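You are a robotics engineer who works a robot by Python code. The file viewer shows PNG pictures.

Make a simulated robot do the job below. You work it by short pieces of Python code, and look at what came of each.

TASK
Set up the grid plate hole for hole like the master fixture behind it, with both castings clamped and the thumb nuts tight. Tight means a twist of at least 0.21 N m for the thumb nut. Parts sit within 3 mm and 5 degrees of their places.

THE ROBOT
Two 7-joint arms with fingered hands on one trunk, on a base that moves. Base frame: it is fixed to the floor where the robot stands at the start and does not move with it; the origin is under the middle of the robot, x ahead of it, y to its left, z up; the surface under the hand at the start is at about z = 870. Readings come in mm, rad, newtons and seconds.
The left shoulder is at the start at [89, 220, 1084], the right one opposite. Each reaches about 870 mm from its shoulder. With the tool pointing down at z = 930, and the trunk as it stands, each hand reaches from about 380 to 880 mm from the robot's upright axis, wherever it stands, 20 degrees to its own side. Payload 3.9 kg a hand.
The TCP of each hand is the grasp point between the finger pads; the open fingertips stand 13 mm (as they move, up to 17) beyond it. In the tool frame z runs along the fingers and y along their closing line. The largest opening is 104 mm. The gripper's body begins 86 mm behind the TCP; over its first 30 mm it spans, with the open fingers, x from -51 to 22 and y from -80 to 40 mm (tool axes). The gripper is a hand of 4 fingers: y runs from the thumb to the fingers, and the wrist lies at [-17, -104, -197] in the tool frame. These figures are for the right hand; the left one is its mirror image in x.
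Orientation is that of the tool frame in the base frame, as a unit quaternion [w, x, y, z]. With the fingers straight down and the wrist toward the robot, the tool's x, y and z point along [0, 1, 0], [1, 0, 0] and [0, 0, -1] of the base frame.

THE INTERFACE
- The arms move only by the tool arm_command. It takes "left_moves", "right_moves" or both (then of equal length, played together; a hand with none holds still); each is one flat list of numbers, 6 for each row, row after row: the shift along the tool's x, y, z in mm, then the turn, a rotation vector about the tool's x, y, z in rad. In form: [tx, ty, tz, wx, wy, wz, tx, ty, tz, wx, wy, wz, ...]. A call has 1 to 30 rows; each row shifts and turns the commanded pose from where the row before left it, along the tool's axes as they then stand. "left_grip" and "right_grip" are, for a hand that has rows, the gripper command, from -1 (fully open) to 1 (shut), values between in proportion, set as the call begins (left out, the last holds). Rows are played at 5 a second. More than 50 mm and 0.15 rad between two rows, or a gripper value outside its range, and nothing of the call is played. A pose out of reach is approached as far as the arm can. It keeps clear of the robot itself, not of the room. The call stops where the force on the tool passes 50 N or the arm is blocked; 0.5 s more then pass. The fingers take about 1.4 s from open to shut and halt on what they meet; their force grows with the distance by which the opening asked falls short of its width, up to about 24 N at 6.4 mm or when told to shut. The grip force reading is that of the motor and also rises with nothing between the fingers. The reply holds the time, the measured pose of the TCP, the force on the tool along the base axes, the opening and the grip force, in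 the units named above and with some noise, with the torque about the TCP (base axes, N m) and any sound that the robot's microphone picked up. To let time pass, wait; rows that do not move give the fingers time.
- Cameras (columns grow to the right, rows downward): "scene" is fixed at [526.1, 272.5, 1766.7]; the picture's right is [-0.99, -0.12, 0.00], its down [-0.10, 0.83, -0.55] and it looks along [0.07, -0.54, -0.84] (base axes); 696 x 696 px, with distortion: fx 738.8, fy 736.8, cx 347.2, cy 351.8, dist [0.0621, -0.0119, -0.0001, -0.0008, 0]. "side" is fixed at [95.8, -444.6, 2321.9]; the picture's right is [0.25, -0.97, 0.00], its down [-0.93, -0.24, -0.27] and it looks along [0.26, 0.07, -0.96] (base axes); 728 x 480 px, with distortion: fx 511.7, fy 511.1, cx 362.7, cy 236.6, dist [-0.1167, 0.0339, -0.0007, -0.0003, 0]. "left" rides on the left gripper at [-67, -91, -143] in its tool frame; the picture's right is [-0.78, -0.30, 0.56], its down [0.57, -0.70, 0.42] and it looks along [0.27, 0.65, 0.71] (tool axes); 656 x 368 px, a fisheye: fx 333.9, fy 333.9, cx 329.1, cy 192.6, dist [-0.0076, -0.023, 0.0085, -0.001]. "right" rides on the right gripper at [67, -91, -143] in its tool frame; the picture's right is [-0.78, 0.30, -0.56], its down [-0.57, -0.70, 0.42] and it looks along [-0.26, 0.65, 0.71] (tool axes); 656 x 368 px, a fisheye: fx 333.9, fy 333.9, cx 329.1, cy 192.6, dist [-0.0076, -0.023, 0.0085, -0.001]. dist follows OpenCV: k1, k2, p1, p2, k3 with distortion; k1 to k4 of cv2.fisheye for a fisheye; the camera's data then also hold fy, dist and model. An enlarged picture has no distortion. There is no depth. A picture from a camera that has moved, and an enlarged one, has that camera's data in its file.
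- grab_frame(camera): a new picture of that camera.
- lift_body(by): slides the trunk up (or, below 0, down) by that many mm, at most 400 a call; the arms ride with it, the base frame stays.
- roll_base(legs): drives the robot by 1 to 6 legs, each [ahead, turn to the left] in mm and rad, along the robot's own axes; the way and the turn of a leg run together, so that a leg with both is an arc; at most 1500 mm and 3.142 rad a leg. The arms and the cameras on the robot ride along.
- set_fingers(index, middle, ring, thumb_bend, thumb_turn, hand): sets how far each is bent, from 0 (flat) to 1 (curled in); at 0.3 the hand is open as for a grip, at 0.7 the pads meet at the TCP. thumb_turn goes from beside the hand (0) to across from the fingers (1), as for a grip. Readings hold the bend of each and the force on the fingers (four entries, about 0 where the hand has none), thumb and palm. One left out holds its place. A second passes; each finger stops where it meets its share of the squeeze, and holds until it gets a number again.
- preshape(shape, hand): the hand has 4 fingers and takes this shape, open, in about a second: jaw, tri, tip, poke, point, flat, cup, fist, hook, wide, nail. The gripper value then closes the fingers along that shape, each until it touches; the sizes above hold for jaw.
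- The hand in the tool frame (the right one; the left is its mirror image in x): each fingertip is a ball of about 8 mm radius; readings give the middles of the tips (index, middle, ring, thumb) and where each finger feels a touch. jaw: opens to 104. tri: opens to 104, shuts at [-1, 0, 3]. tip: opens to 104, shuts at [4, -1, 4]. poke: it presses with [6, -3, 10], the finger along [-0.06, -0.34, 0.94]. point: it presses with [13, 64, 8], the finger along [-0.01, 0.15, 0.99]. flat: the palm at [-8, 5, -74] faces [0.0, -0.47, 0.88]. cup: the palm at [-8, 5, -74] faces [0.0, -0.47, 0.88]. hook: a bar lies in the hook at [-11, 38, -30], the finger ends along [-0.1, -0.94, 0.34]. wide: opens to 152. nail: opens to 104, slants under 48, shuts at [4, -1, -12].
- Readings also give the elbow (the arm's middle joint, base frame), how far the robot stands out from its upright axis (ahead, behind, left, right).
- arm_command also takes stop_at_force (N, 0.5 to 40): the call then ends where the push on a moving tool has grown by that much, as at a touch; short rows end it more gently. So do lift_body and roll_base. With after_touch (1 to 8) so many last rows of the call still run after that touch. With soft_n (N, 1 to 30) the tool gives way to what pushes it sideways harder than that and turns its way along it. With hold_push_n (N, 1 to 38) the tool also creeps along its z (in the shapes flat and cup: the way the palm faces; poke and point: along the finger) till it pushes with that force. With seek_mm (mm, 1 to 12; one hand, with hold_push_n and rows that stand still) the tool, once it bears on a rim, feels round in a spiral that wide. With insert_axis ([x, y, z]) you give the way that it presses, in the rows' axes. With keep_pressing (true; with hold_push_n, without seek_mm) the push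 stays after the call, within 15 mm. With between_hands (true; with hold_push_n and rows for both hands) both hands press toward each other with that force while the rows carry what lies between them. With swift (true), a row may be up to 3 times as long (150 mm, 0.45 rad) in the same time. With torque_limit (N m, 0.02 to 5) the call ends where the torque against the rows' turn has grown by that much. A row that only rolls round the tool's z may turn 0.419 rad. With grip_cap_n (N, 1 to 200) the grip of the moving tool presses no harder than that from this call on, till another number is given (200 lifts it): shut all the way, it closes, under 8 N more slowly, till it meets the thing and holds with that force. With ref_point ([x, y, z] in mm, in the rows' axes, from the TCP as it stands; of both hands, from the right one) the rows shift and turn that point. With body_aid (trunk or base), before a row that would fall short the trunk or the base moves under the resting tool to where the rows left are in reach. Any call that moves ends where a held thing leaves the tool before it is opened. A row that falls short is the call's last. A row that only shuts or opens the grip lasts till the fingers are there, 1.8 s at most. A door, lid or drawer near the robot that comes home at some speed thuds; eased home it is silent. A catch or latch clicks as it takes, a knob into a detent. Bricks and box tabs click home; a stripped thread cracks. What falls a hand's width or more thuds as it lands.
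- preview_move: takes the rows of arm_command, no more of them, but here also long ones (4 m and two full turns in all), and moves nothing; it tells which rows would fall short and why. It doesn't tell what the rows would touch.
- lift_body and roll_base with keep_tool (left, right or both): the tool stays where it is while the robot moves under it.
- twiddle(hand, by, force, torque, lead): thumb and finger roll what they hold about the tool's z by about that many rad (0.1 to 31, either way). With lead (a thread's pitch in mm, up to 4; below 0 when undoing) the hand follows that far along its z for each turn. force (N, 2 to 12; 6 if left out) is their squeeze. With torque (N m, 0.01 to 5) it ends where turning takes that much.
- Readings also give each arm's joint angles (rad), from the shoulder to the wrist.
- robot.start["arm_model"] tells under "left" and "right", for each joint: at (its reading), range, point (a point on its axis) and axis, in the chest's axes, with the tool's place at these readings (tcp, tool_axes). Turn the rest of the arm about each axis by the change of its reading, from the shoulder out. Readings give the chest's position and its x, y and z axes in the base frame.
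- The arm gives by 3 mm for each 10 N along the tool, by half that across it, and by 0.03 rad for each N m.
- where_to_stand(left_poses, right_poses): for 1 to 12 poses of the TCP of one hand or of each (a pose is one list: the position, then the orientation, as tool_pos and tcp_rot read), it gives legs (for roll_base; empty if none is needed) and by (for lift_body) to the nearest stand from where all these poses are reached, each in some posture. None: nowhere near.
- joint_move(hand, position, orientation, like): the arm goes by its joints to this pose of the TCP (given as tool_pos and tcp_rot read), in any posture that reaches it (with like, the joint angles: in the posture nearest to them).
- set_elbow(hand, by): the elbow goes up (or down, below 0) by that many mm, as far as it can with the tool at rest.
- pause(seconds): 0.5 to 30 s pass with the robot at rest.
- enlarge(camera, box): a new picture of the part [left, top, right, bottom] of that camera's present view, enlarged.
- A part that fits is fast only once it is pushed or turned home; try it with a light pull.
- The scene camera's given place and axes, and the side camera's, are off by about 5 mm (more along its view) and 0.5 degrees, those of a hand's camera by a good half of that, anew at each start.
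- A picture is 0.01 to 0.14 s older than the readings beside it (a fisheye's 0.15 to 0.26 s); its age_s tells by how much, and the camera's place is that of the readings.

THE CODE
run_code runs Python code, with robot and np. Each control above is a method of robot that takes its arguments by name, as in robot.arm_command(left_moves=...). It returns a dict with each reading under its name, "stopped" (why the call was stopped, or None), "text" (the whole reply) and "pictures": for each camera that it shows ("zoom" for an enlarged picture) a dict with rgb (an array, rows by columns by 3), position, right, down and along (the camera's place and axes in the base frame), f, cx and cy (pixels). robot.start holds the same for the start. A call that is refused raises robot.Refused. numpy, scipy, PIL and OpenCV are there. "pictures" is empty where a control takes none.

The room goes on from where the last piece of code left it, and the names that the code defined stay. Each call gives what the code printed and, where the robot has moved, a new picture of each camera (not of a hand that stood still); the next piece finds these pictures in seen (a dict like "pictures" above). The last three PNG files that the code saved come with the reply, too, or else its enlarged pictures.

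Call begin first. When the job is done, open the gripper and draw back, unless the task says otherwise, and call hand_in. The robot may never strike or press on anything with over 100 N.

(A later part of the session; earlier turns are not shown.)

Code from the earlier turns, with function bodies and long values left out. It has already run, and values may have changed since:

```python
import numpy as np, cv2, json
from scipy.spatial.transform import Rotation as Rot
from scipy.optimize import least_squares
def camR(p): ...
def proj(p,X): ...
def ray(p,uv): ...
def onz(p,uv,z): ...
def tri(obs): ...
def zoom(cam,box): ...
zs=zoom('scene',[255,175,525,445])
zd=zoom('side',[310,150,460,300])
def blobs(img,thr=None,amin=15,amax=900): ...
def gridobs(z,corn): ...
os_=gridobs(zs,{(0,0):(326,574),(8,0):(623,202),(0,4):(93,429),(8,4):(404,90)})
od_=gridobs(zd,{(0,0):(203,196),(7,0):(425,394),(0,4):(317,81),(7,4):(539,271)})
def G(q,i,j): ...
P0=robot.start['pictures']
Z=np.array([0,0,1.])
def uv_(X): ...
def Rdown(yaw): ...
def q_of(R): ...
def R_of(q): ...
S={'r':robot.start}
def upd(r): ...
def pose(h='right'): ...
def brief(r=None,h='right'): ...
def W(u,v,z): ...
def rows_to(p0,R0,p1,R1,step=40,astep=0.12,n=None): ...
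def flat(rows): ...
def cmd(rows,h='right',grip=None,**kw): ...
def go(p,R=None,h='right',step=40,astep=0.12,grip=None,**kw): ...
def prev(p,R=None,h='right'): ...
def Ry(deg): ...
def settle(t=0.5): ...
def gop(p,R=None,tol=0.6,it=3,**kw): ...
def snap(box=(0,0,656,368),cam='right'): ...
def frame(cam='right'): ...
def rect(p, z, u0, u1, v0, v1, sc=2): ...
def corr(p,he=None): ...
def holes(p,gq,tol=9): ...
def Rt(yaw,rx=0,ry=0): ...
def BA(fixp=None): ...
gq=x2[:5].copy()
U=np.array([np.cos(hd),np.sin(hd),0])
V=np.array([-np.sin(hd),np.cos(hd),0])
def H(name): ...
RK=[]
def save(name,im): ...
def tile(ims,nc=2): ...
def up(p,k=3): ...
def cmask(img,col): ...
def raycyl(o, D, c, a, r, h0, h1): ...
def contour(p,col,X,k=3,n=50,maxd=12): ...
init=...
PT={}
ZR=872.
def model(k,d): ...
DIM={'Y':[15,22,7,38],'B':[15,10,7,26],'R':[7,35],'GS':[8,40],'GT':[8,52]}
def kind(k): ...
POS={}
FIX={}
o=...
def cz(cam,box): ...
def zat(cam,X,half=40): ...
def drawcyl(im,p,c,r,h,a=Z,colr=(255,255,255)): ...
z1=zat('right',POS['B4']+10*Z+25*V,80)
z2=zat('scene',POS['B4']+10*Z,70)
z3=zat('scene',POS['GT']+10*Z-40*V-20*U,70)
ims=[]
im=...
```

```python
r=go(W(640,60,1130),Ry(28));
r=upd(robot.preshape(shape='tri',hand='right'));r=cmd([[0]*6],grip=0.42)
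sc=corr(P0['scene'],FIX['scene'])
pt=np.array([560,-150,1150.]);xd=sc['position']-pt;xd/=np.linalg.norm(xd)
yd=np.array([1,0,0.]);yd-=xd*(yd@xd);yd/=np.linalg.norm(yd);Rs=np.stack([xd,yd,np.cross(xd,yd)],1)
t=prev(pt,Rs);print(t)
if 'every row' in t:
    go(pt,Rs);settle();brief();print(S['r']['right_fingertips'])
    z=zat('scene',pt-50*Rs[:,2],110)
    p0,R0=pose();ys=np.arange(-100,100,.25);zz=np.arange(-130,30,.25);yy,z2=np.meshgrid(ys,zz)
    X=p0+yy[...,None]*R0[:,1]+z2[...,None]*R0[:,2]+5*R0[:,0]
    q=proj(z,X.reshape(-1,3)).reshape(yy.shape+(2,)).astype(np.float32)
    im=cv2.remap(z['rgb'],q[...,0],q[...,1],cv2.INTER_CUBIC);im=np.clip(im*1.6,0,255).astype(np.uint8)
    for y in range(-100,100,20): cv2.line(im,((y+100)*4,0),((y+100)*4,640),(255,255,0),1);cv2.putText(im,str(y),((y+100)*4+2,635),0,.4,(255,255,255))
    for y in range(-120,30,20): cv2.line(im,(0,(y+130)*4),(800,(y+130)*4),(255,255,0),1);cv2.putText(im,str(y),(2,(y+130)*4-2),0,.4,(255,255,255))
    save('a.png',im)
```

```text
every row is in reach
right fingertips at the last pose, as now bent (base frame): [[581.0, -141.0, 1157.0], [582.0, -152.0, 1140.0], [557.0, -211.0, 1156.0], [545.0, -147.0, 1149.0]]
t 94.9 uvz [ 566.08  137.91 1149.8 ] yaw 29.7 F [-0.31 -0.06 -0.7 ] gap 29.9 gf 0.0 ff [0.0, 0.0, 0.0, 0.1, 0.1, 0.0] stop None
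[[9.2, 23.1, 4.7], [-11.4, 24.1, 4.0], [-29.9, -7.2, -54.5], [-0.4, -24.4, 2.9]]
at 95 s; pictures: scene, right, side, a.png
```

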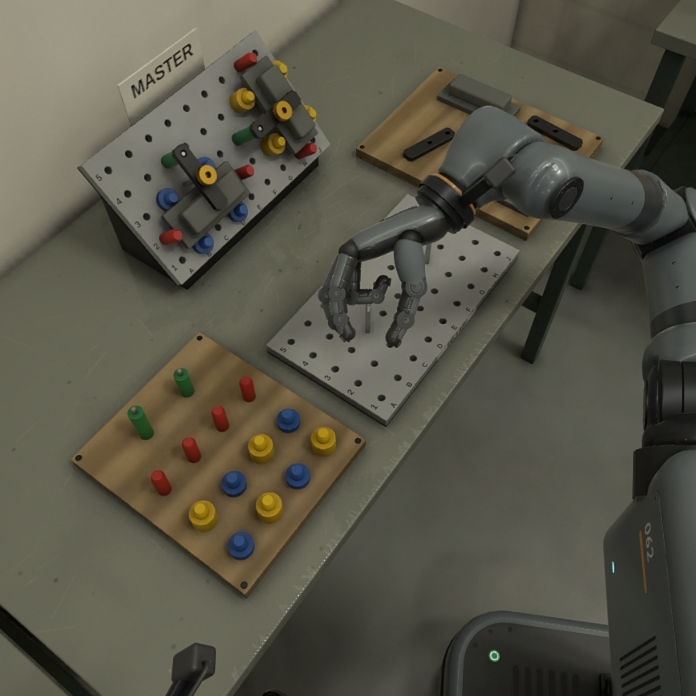

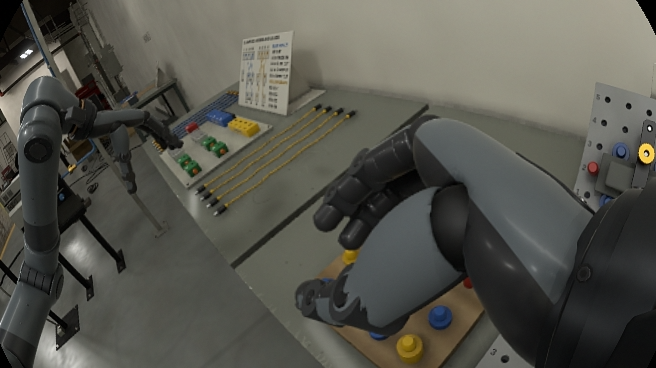

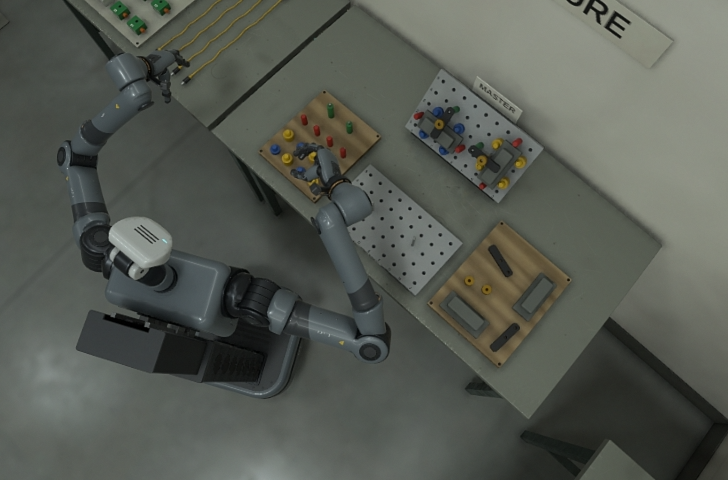

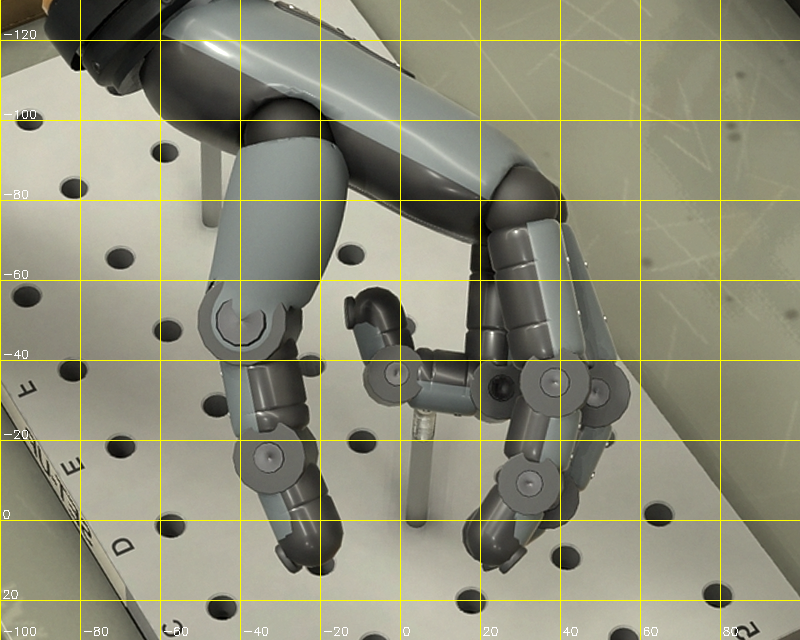

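```python
go(W(640,60,1130),Ry(28));settle()
zm=cz('scene',[70,20,340,290]);zm2=cz('side',[395,60,555,210])
m1={'A5':(98,386),'B5':(151,344),'C5':(202,304),'D5':(251,264),'E5':(299,226),'F5':(346,189),'G5':(390,153),'A4':(148,447),'A3':(196,505),'A1':(287,617),'C1':(379,532),'E1':(466,452),'F1':(507,413),'G1':(547,377),'F2':(469,360),'B4':(198,404),'E4':(343,285),'F4':(388,247),'E3':(385,342)}
m2={'A5':(260,76),'B5':(293,102),'C5':(326,128),'D5':(360,154),'E5':(394,181),'F5':(428,207),'G5':(463,234),'J5':(534,289),'A4':(237,112),'A3':(215,147),'A1':(172,214),'E1':(296,315),'F1':(328,341),'J1':(425,420),'J3':(478,357),'E3':(343,250)}
def ij(n): return 'ABCDEFGHJ'.index(n[0]),int(n[1])-1
def MF(x):
    R=Rot.from_rotvec(x[3:6]).as_matrix()@np.stack([-V,U,Z],1);return x[:3],R
def MH(x,n,h=0):
    o,R=MF(x);i,j=ij(n);return o+R@[40*i,40*j,h]
f=lambda x:np.r_[(proj(zm,[MH(x,k) for k in m1])-np.array(list(m1.values()))).ravel(),(proj(zm2,[MH(x,k) for k in m2])-np.array(list(m2.values()))).ravel()]
s=least_squares(f,np.r_[W(880,60,920),-V*0.6]);mx=s.x;print(uv_(mx[:3]),np.degrees(uv_(mx[3:])),np.std(s.fun))
LAY={'A2':'R','E2':'R','H1':'R','H5':'R','B1':'B','D1':'B','B3':'B','D3':'B','G2':'Y','G4':'Y','J2':'Y','J4':'Y','C4':'GS','F3':'GT'}
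MOD={'Y':[(16,0,24),(9,24,38)],'B':[(16,0,10),(9,10,24)],'R':[(9,0,42)],'GS':[(9.5,0,48)],'GT':[(9.5,0,62)]}
ims=[]
for z in (zm,zm2):
    im=cv2.resize(z['rgb'],None,fx=1.5,fy=1.5,interpolation=cv2.INTER_CUBIC);z2=dict(z);z2['f']*=1.5;z2['cx']=(z['cx']+.5)*1.5-.5;z2['cy']=(z['cy']+.5)*1.5-.5
    for n,kd in LAY.items():
        for r_,a,b in MOD[kd]:
            for h in (a,b): drawcyl(im,z2,MH(mx,n),r_,h,MF(mx)[1][:,2])
        q=proj(z2,MH(mx,n))[0];cv2.putText(im,n,(int(q[0])-15,int(q[1])+5),0,.6,(0,255,255),2)
    ims.append(im)
save('a.png',ims[0]);save('b.png',ims[1])
```

```text
[958.11  61.15 912.61] [ -0.   -47.95   0.03] 0.29940321741652287
at 98 s; pictures: scene, right, side, a.png, b.png
```

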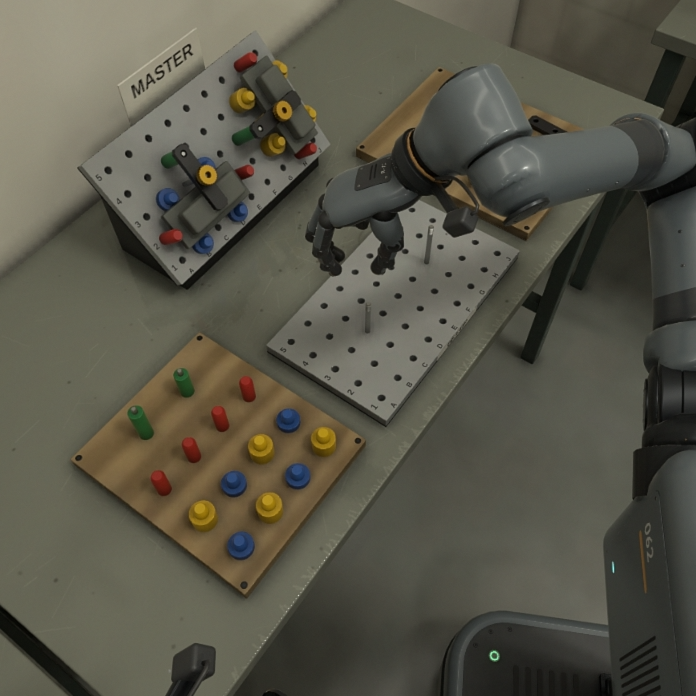

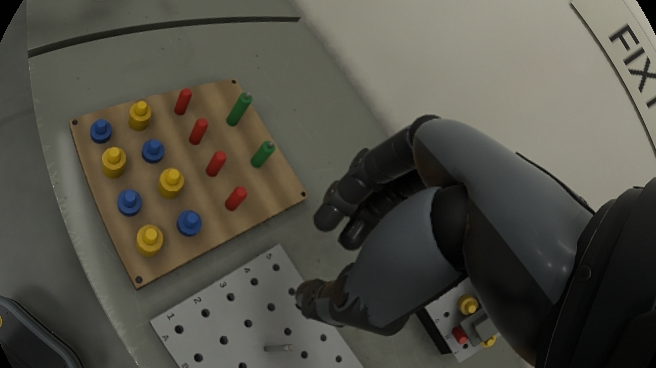

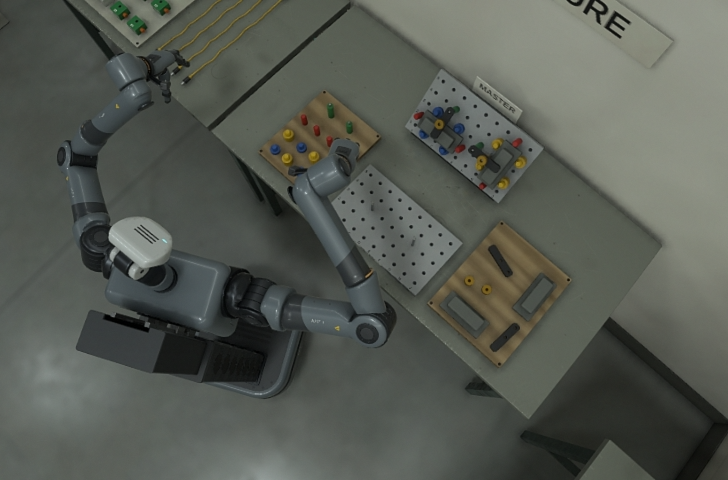

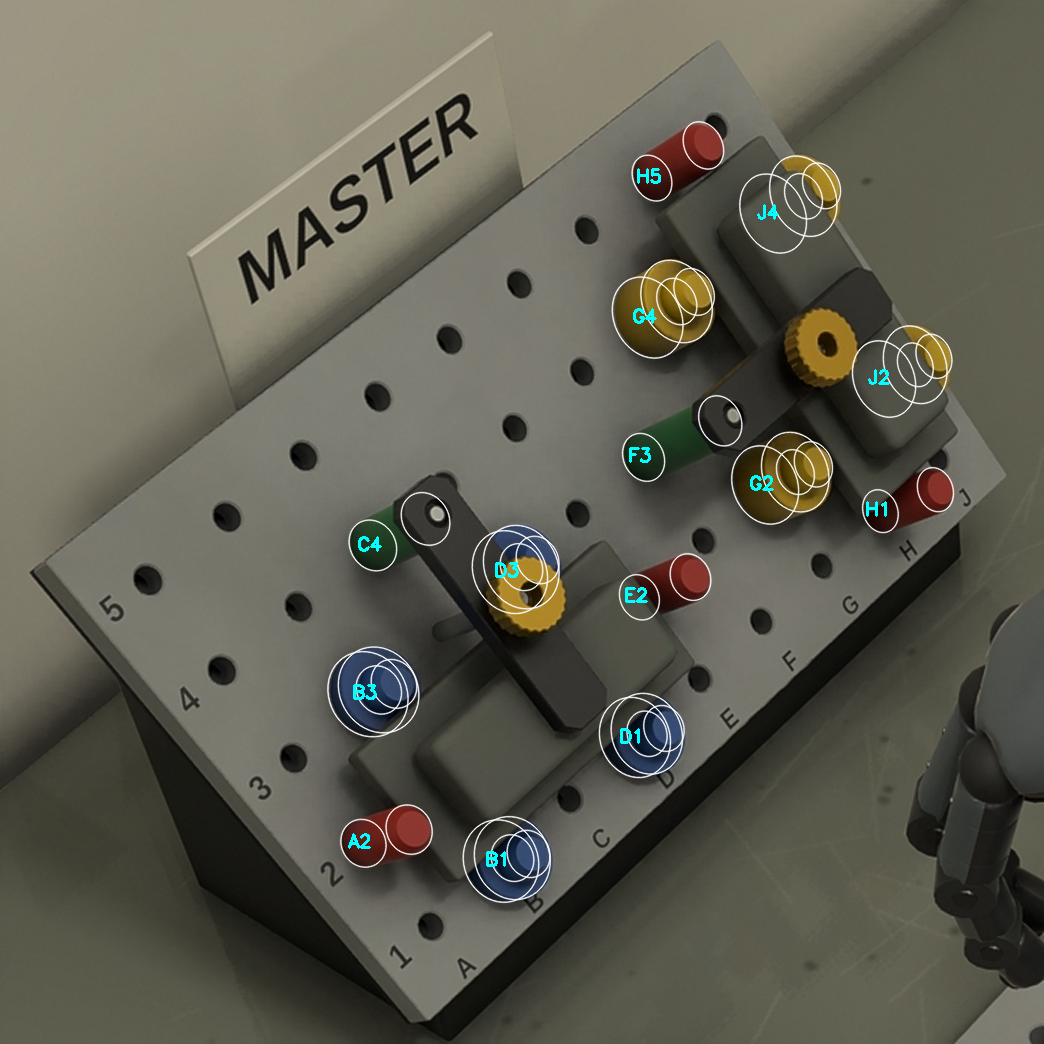

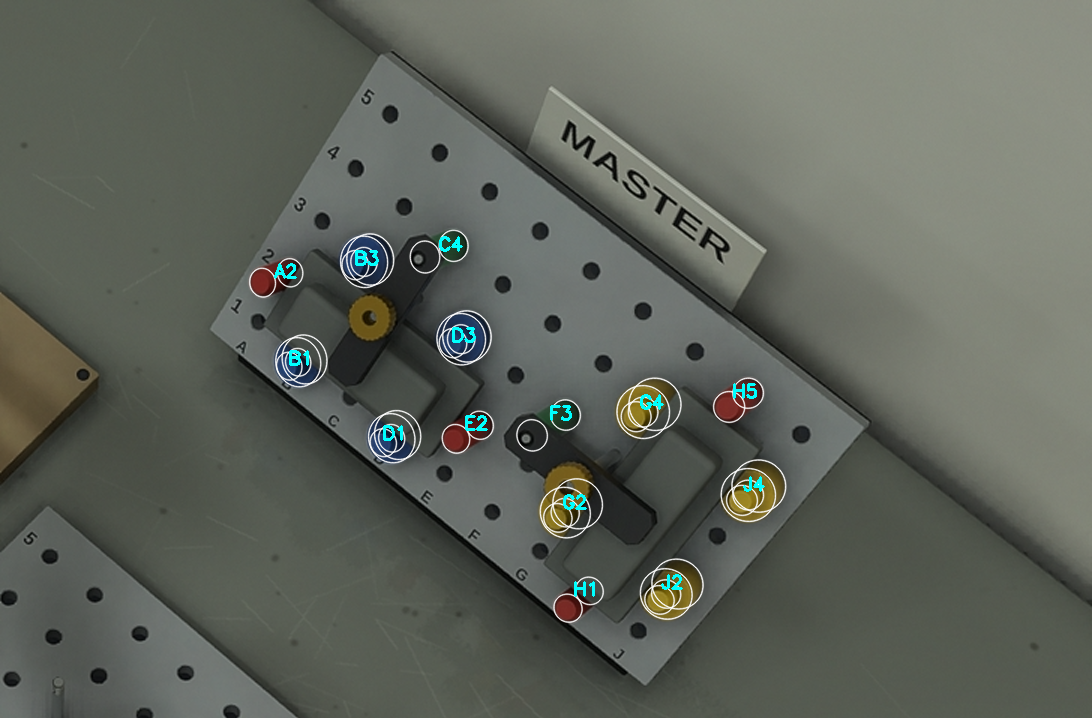

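```python
zsc=corr(zs,FIX['scene']);zdc=corr(zd,FIX['side'])
for n,a,b in(('C3',(292.5,330),(323.5,167)),('G3',(454,132),(457.5,278))):
    X,e=tri([(zsc,a),(zdc,b)]);print(n,uv_(X-H(n)),e)
def hand_caps(gap,shape='tri'):
    d=(gap-30)/2
    C=[((0,-23-d,3),(0,-33-.8*d,-16),9),((0,-33-.8*d,-16),(0,-40-.5*d,-49),11),((0,-40-.5*d,-49),(0,-28,-98),15),
       ((9.5,23+d,4),(10.5,32+.85*d,-9),9),((10.5,32+.85*d,-9),(12,39+.6*d,-34),10),((12,39+.6*d,-34),(13,32,-79),11),
       ((-11,24+d,4),(-11,37+.85*d,-5),9),((-11,37+.85*d,-5),(-11,49+.6*d,-32),10),((-11,49+.6*d,-32),(-11,34,-79),11),
       ((-30,-7,-54),(-31,-1,-36),9),((-31,-1,-36),(-33,25,-33),10),((-33,25,-33),(-36,28,-75),11)]
    for x in(-38,-24,-10,4,12): C.append(((x,25,-85),(x*.7,-50,-120),15))
    return C
def clear(p,R,obst,gap=30,caps=None):
    best=(1e9,None)
    for a,b,r in (caps or hand_caps(gap)):
        pts=p+(np.linspace(0,1,9)[:,None]*(np.array(b)-a)+a)@R.T
        for nm,c,rr,h in obst:
            dr=np.linalg.norm(pts[:,:2]-c[:2],axis=1)-rr;dz=pts[:,2]-(c[2]+h)
            d=(np.minimum(np.maximum(dr,dz),0)+np.hypot(np.maximum(dr,0),np.maximum(dz,0))).min()-r
            if d<best[0]:best=(round(float(d),1),nm)
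    return best
RU={'Y1':(615.7,167.2),'B1':(615.7,223),'Y2':(615.9,278.7),'B2':(615.9,334.4),'B3':(675.5,167.2),'Y3':(675.6,223.2),'B4':(675.6,278.7),'Y4':(675.7,334.4),'R1':(744.3,167.4),'R2':(744.3,223.1),'R3':(744.3,278.6),'R4':(744.3,334.1),'GS':(820,212),'GT':(820,290)}
WHERE={k:W(*v,872) for k,v in RU.items()}
STUD={'C3':70,'G3':84}
def obstacles(skip=None):
    o=[(n,H(n),4,h) for n,h in STUD.items()]
    for k,c in WHERE.items():
        if k!=skip:
            for r_,a,b in MOD[kind(k)]: o.append((k,c,r_,b+(8 if k[0]=='G' else 0)))
    return o
GZ={'B':22.5,'Y':36,'R':34,'GS':38,'GT':52}
yaws=list(range(-60,111,10))
print(yaws)
for n in LAY:
    print(n,[clear(H(n)+Z*GZ[LAY[n]],Ry(y),obstacles())[0] for y in yaws])
for k in WHERE:
    print(k,[clear(WHERE[k]+Z*GZ[kind(k)],Ry(y),obstacles(k))[0] for y in yaws])
```

```text
C3 [ 0.24 -0.32 68.89] [np.float64(0.15091010213087386), np.float64(0.15091010213109993)]
G3 [ 0.09  0.35 83.22] [np.float64(0.21306434509821748), np.float64(0.2130643450983469)]
[-60, -50, -40, -30, -20, -10, 0, 10, 20, 30, 40, 50, 60, 70, 80, 90, 100, 110]
A2 [25.7, 24.2, 26.2, 31.1, 33.6, 32.6, 33.9, 37.4, 42.6, 44.4, 45.4, 47.7, 50.9, 50.7, 44.5, 39.2, 35.1, 32.7]
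E2 [25.7, 24.2, 26.2, 31.1, 32.2, 31.1, 32.6, 36.4, 40.9, 36.6, 34.1, 33.8, 28.5, 24.9, 24.5, 27.4, 33.1, 30.9]
H1 [67.8, 61.2, 54.7, 48.5, 42.5, 37.8, 34.6, 33.6, 30.2, 25.7, 24.2, 26.2, 31.1, 32.2, 31.1, 32.6, 36.4, 41.9]
H5 [41.2, 36.1, 32.4, 30.6, 30.9, 33.4, 37.6, 43.1, 49.4, 56.2, 63.2, 69.9, 71.1, 65.7, 59.2, 52.7, 46.5, 40.9]
B1 [36.6, 34.1, 33.8, 28.5, 24.9, 24.5, 27.4, 33.1, 31.9, 31.7, 33.9, 38.2, 43.6, 44.6, 46.0, 47.3, 49.8, 47.4]
D1 [68.0, 61.3, 54.8, 48.5, 42.5, 37.8, 34.6, 33.6, 30.2, 25.7, 24.2, 26.2, 31.1, 32.5, 31.5, 32.9, 36.6, 42.0]
B3 [-4.7, -5.8, -12.5, -11.4, -8.4, -6.1, -5.0, -3.7, -1.7, 2.3, 7.0, 8.4, 1.8, -5.0, -11.7, -13.6, -11.7, -5.0]
D3 [1.8, 8.4, 14.8, 21.0, 25.7, 29.3, 25.2, 20.9, 16.6, 12.3, 6.5, -0.0, -6.8, -13.4, -9.9, -3.2, -9.9, -11.3]
G2 [12.3, 6.4, -0.1, -6.8, -13.5, -9.9, -3.3, -9.9, -11.3, -4.7, -5.8, -12.5, -11.4, -8.4, -6.1, -5.0, -3.7, -1.9]
G4 [2.1, 6.9, 8.4, 1.7, -5.1, -11.9, -14.1, -11.9, -5.1, 1.7, 8.4, 14.8, 21.0, 25.7, 29.3, 25.2, 20.9, 16.6]
J2 [56.2, 63.2, 70.1, 71.7, 65.9, 59.2, 52.8, 46.5, 40.9, 36.6, 34.1, 33.8, 28.5, 24.9, 24.5, 27.4, 33.1, 31.8]
J4 [30.6, 32.4, 36.1, 41.2, 47.4, 54.1, 61.0, 68.0, 72.9, 67.9, 61.3, 54.8, 48.5, 42.5, 37.8, 34.6, 33.6, 30.2]
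C4 [5.9, 11.1, 10.8, 5.0, -1.3, -7.4, -10.6, -7.4, -1.3, 5.0, 10.8, 16.5, 21.8, 25.7, 29.3, 25.2, 20.9, 16.6]
F3 [-4.7, -5.7, -10.0, -9.4, -7.4, -5.2, -3.8, -2.5, 1.0, 5.9, 11.1, 10.8, 5.0, -1.3, -7.4, -10.6, -7.4, -1.3]
Y1 [21.1, 22.4, 19.6, 17.7, 17.0, 17.5, 13.6, 11.3, 11.0, 12.7, 16.1, 16.1, 14.3, 13.7, 14.4, 11.3, 9.2, 9.0]
B1 [-4.4, 0.1, 6.1, 4.0, 2.7, 3.3, 0.1, -3.0, -3.5, -1.3, 3.3, 3.6, 0.8, -0.4, 0.2, -3.4, -6.0, -6.2]
Y2 [10.4, 13.5, 17.0, 17.6, 16.9, 17.4, 13.5, 11.3, 11.0, 12.6, 16.0, 16.0, 14.2, 13.6, 14.3, 11.2, 9.2, 8.9]
B2 [-4.5, 0.1, 6.1, 3.9, 2.6, 3.2, -0.0, -3.1, -3.6, -1.3, 3.3, 8.9, 9.4, 6.7, 3.8, 2.6, 3.8, 6.7]
B3 [10.4, 14.5, 17.5, 13.2, 9.8, 7.7, 6.5, 4.0, 4.6, 8.9, 8.2, 3.9, 1.0, -0.2, 0.4, -3.1, -5.9, -6.1]
Y3 [10.6, 13.7, 17.2, 17.3, 15.9, 16.5, 12.3, 9.4, 9.4, 12.2, 17.1, 15.8, 14.0, 13.4, 14.2, 11.1, 9.1, 8.8]
B4 [-4.6, -0.1, 5.9, 7.6, 9.7, 7.6, 6.4, 3.9, 4.6, 8.9, 8.0, 3.7, 0.8, -0.4, 0.2, -3.4, -6.0, -6.3]
Y4 [10.4, 13.5, 17.0, 17.2, 15.8, 16.5, 12.1, 9.3, 9.4, 12.2, 17.2, 21.6, 20.9, 18.4, 16.7, 16.2, 16.8, 18.4]
R1 [13.1, 18.2, 23.7, 29.3, 29.1, 27.1, 26.3, 27.0, 24.8, 19.0, 13.4, 8.4, 4.6, 2.9, 3.6, 0.8, -3.0, -3.1]
R2 [0.5, 6.2, 12.7, 14.8, 16.4, 12.2, 8.9, 9.2, 13.0, 18.8, 13.2, 8.3, 4.4, 2.7, 3.5, 0.7, -3.2, -3.3]
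R3 [0.3, 6.0, 12.5, 14.8, 16.3, 15.3, 14.4, 8.5, 5.9, 7.5, 12.7, 8.3, 4.4, 2.7, 3.5, 0.7, -3.2, -3.3]
R4 [0.3, 6.0, 12.5, 14.8, 16.3, 17.9, 18.2, 19.1, 21.6, 25.4, 23.5, 18.0, 13.0, 8.7, 5.7, 4.7, 5.7, 8.7]
GS [26.9, 32.5, 33.1, 29.3, 26.7, 25.6, 26.1, 28.2, 31.7, 35.1, 28.6, 23.0, 18.9, 16.9, 16.6, 10.5, 7.4, 8.4]
GT [20.8, 25.2, 28.8, 29.2, 31.3, 34.6, 32.8, 32.3, 33.2, 35.4, 38.7, 37.8, 33.3, 29.6, 27.3, 26.5, 27.3, 29.6]
at 98 s; pictures: none, as the robot has not moved
```

```python
CEN=np.array([-1,1.,0])
def at(X,R,off=None): return X-R@(CEN if off is None else off)
def look(name='a.png',X=None,half=60,cams=('right','scene')):
    p,R=pose();X=p+R@[0,0,15] if X is None else X
    zz=[zat(c,X,{'right':half*1.4,'scene':half*.8,'side':half*.5}[c]) for c in cams]
    save(name,tile([z['rgb'] for z in zz],len(zz)));return zz
k='Y1';R=Ry(45)
print(prev(at(WHERE[k]+Z*36,R),R))
cmd([[0]*6],grip=0.38)
gop(at(WHERE[k]+Z*80,R),R);brief()
gop(at(WHERE[k]+Z*GZ['Y'],R),R,step=15,stop_at_force=5);brief();print(S['r']['right_fingertips'],S['r']['right_joint angles'])
zz=look()
```

```text
every row is in reach
right fingertips at the last pose, as now bent (base frame): [[639.0, -132.0, 904.0], [645.0, -151.0, 904.0], [622.0, -178.0, 962.0], [597.0, -154.0, 905.0]]
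t 102.9 uvz [614.41 167.92 952.1 ] yaw 44.8 F [-0.12 -0.41  1.1 ] gap 31.1 gf 0.0 ff [0.0, 0.0, 0.1, 0.1, 0.1, 0.0] stop None
t 108.2 uvz [614.29 168.99 907.8 ] yaw 44.5 F [-0.15 -0.77  0.4 ] gap 31.1 gf 0.1 ff [0.1, 0.0, 0.0, 0.1, 0.1, 0.0] stop None
[[9.2, 23.6, 4.0], [-11.0, 24.4, 4.0], [-29.9, -7.2, -54.5], [-0.1, -24.6, 3.2]] [-0.599, 2.002, 0.56, 2.475, 1.222, -0.759, 0.974]
at 108 s; pictures: scene, right, side, a.png
```

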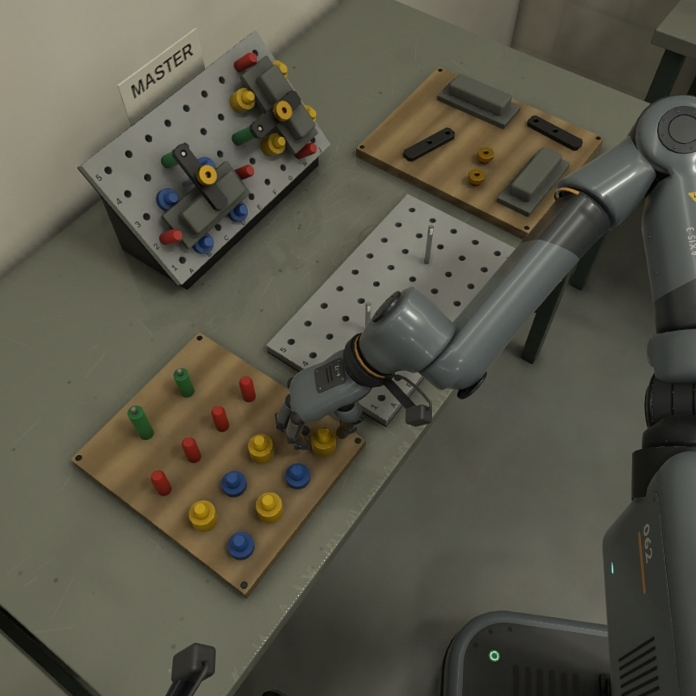

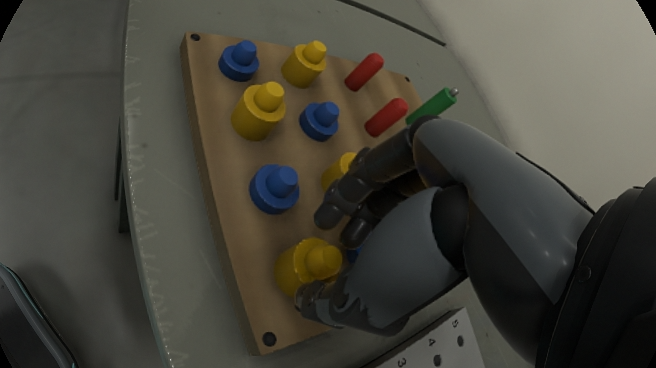

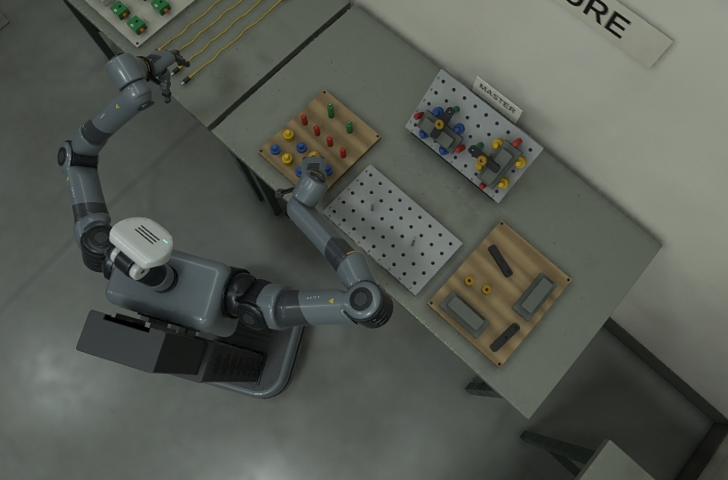

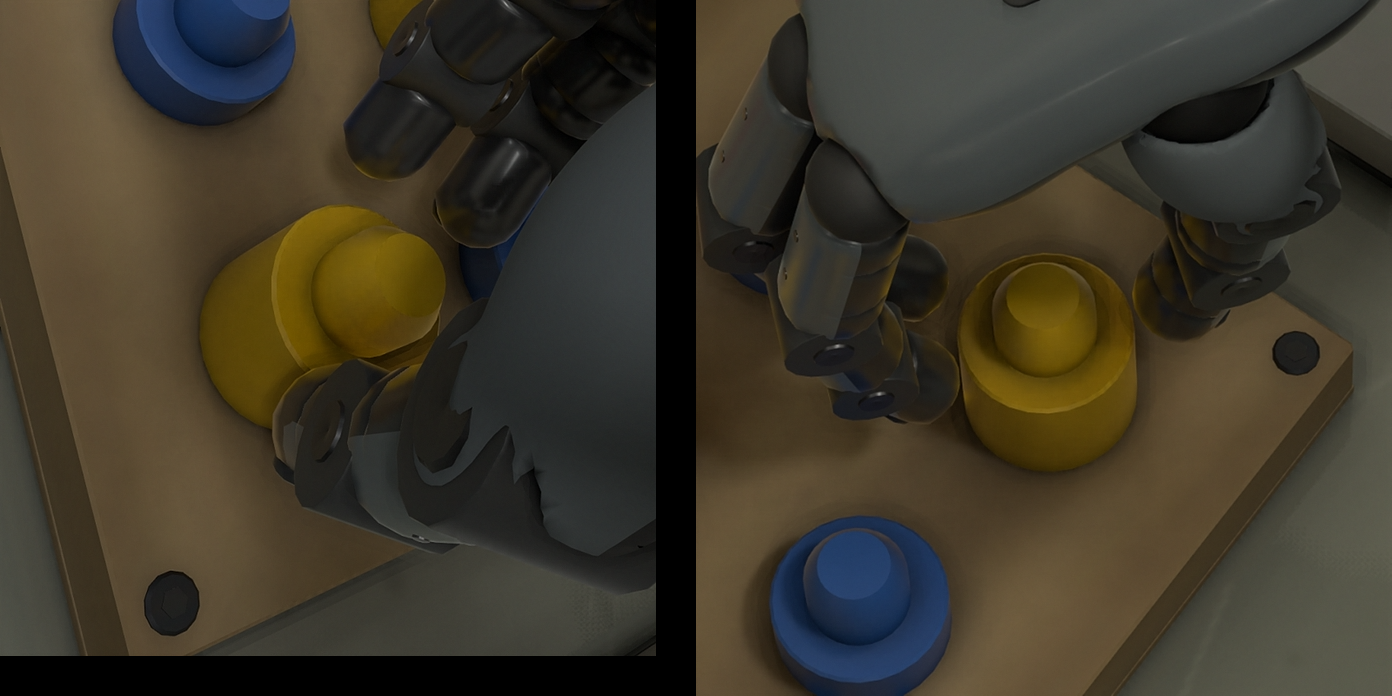

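```python
tgt=at(WHERE['Y1']+Z*GZ['Y'],R)
for i in range(5):
    r=go(tgt,R);a=uv_(pose()[0]-tgt);settle();print(a,uv_(pose()[0]-tgt),Rot.from_matrix(R.T@pose()[1]).as_rotvec()*1e3)
print(r['text'])
ims=[]
for k in('Y2','B1','Y4','R4'):
    z=zat('right',WHERE[k]+Z*18,40);im=z['rgb'].copy();ims.append(im)
    im=im.copy()
    m={'Y':[(16,0),(16,24),(9,24),(9,31),(6.5,38)],'B':[(16,0),(16,10),(9,10),(9,17),(6.5,24)],'R':[(9,0),(9,37),(6.5,42)]}[k[0]]
    for r_,h in m:drawcyl(im,z,WHERE[k],r_,h)
    ims.append(im)
save('a.png',tile(ims[:4]));save('b.png',tile(ims[4:]))
```

```text
[ 0.71 -0.56 -0.2 ] [ 0.84 -0.37 -0.1 ] [-9.2   4.39 -0.55]
[-0.65  1.1   0.2 ] [-0.69  0.96  0.2 ] [ 4.4  -0.8  -2.15]
[-1.14 -1.34  0.9 ] [-0.96 -1.24  0.7 ] [ 4.4  -0.8  -2.15]
[ 0.5   1.72 -0.4 ] [ 0.37  1.53 -0.4 ] [-9.2   4.39 -3.34]
[ 1.   -1.08  0.6 ] [ 1.09 -1.04  0.6 ] [2.8  0.4  5.05]
clock: 113.1
left_tool_pos: [737.7, 264.8, 1108.7]
left_tcp_rot: [0.0, 0.708, 0.707, 0.0]
left_wrist_force: [0.2, 0.7, -0.5]
left_moment: [0.0, -0.04, -0.03]
left_finger_gap: 103.7
left_grip_force: 0.1
left_shape: jaw
left_bend: [0.3, 0.3, 0.3, 0.3, 0.98]
left_finger forces: [0.0, 0.1, 0.1, 0.1, 0.0, 0.1]
left_fingertips: [[-11.8, 59.3, 3.8], [10.8, 60.0, 4.1], [34.6, 59.8, 0.8], [-0.1, -60.8, 0.8]]
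left_joint angles: [1.15, 0.962, -0.41, 1.934, 1.073, -1.885, 0.869]
left_elbow: [465.3, 475.6, 1066.9]
right_tool_pos: [619.7, -148.8, 908.6]
right_tcp_rot: [-0.001, 0.601, 0.799, -0.001]
right_wrist_force: [-0.7, 0.3, 0.0]
right_moment: [0.03, 0.0, 0.01]
right_finger_gap: 31.1
right_grip_force: 0.1
right_shape: tri
right_bend: [0.57, 0.58, 0.95, 0.58, 1.0]
right_finger forces: [0.1, 0.0, 0.0, 0.0, 0.0, 0.1]
right_fingertips: [[9.2, 23.6, 4.0], [-11.0, 24.4, 4.0], [-29.9, -7.2, -54.5], [-0.1, -24.6, 3.2]]
right_joint angles: [-0.593, 1.993, 0.559, 2.475, 1.229, -0.763, 0.963]
right_elbow: [260.1, -406.7, 1188.6]
right joints allow a turn about the tool's z of: [1.745, -2.094]
trunk travel left (down, up): [-525.0, 415.0]
robot x, y, heading: [153.1, 81.2, 0.002]
stands out: [664.0, 241.0, 481.0, 565.0]
chest position: [151.3, 76.8, 1070.8]
chest axes: [[1.0, -0.0017, -0.0002], [0.0017, 1.0, 0.0], [0.0002, 0.0, 1.0]]
at 114 s; pictures: scene, side, a.png, b.png
```

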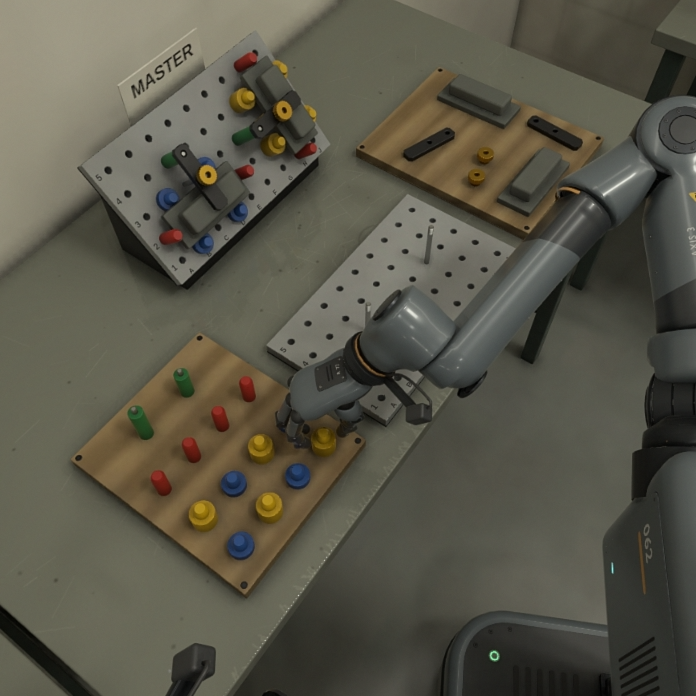

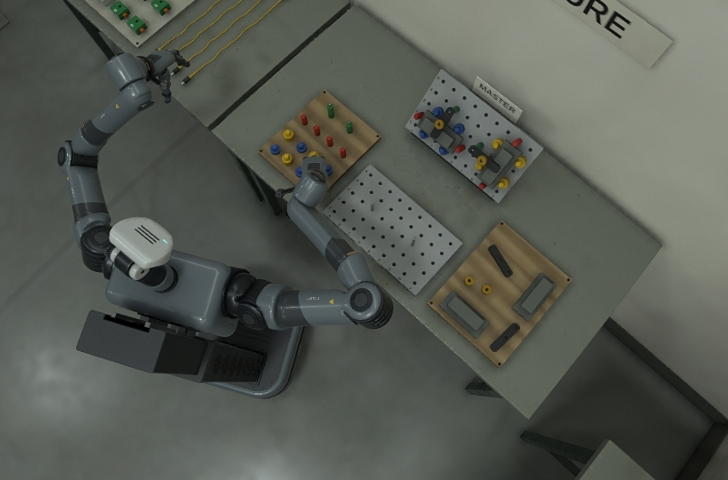

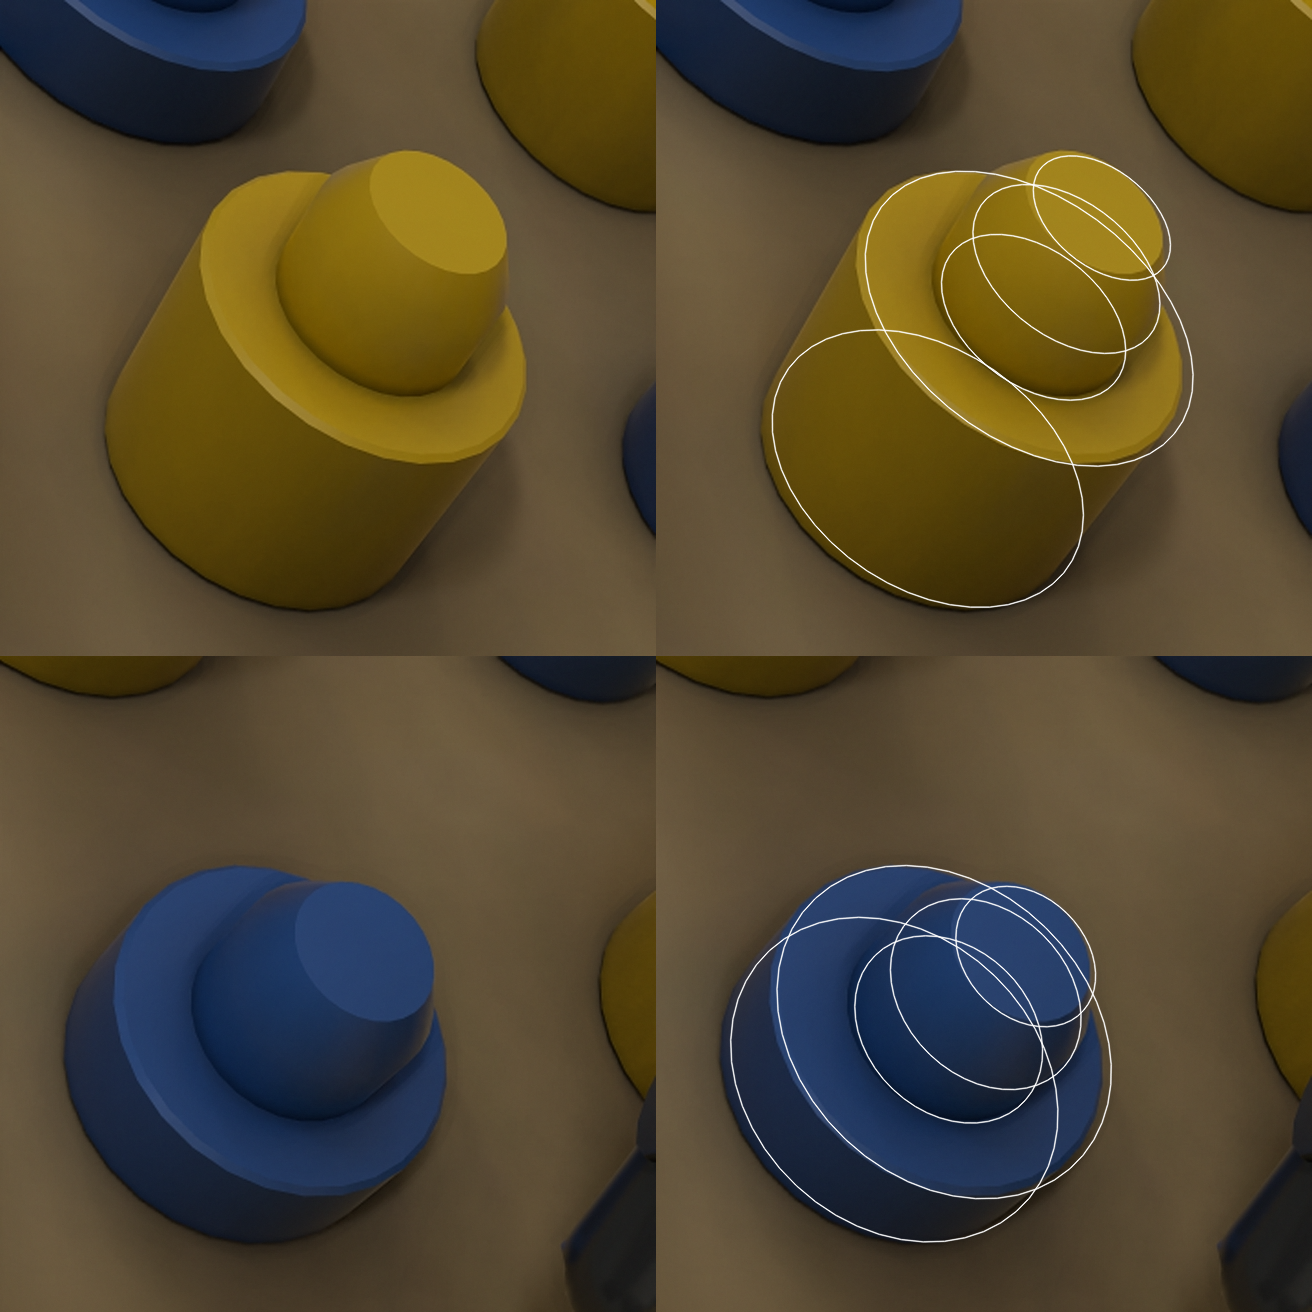

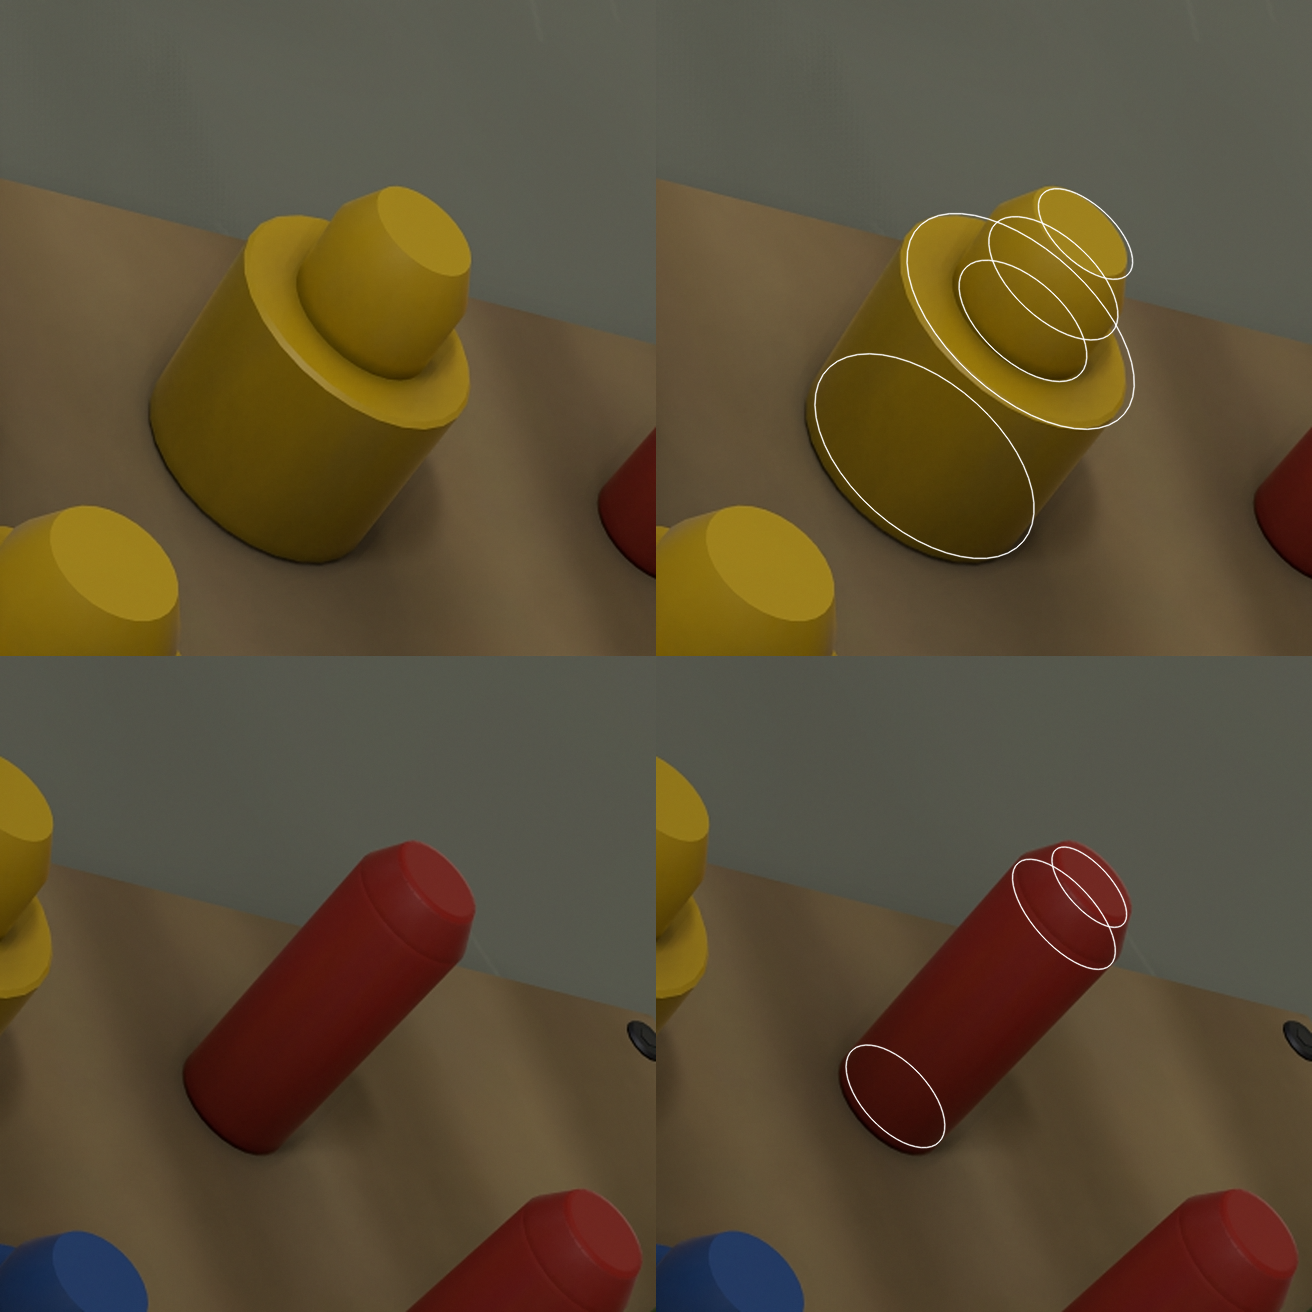

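```python
def gop(p,R=None,tol=0.6,it=5,**kw):
    R=pose()[1] if R is None else R
    r=go(p,R,**kw)
    if r['stopped']: return r
    for k in range(it):
        settle(); p0,R0=pose();e=p-p0;a=Rot.from_matrix(R0.T@R).as_rotvec()
        if np.linalg.norm(e)<tol and np.linalg.norm(a)<0.012: break
        g=0.5 if np.linalg.norm(e)<3 else 0.8
        r=cmd([list(R0.T@e*g)+list(a*0.5 if np.linalg.norm(a)>=0.012 else a*0)])
        if r['stopped']: return r
    return S['r']
def dz(d,step=8,**kw):
    p,R=pose();n=max(1,int(np.ceil(abs(d)/step)));return cmd([list(R.T@Z*d/n)+[0,0,0]]*n,**kw)
def tips(): print(S['r']['right_fingertips'])
gop(tgt-0.6*Z,R);brief()
r=cmd([[0]*6],grip=1,grip_cap_n=8);settle();brief();tips()
r=dz(30,5,stop_at_force=8);settle();brief();tips();print([l for l in r['text'].split('\n') if 'touch' in l or 'sound' in l])
zz=look()
```

```text
t 115.9 uvz [614.3  167.29 907.  ] yaw 45.1 F [-1.08  0.1   0.6 ] gap 31.1 gf 0.0 ff [0.0, 0.0, 0.1, 0.1, 0.1, 0.0] stop None
t 117.8 uvz [613.85 166.24 907.4 ] yaw 45.1 F [-0.27  0.08  0.9 ] gap 13.0 gf 7.2 ff [5.5, 0.5, 0.0, 0.0, 6.8, 0.0] stop None
[[8.3, 15.2, 4.0], [-11.2, 12.8, 3.1], [-29.9, -7.6, -61.4], [-0.2, -15.3, 2.7]]
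t 119.9 uvz [613.54 167.22 937.3 ] yaw 45.1 F [ 0.45  0.02 -1.8 ] gap 12.0 gf 8.0 ff [5.2, 2.1, 0.0, 0.0, 6.2, 0.1] stop None
[[7.3, 12.9, 3.9], [-11.2, 12.8, 3.1], [-30.7, -4.8, -65.0], [0.4, -13.9, 2.0]]
['right_touch: [[4.8, 8.8, 4.2], [-7.6, 9.1, 4.4], -, [-1.2, -7.4, 4.2]]']
at 120 s; pictures: scene, right, side, a.png
```

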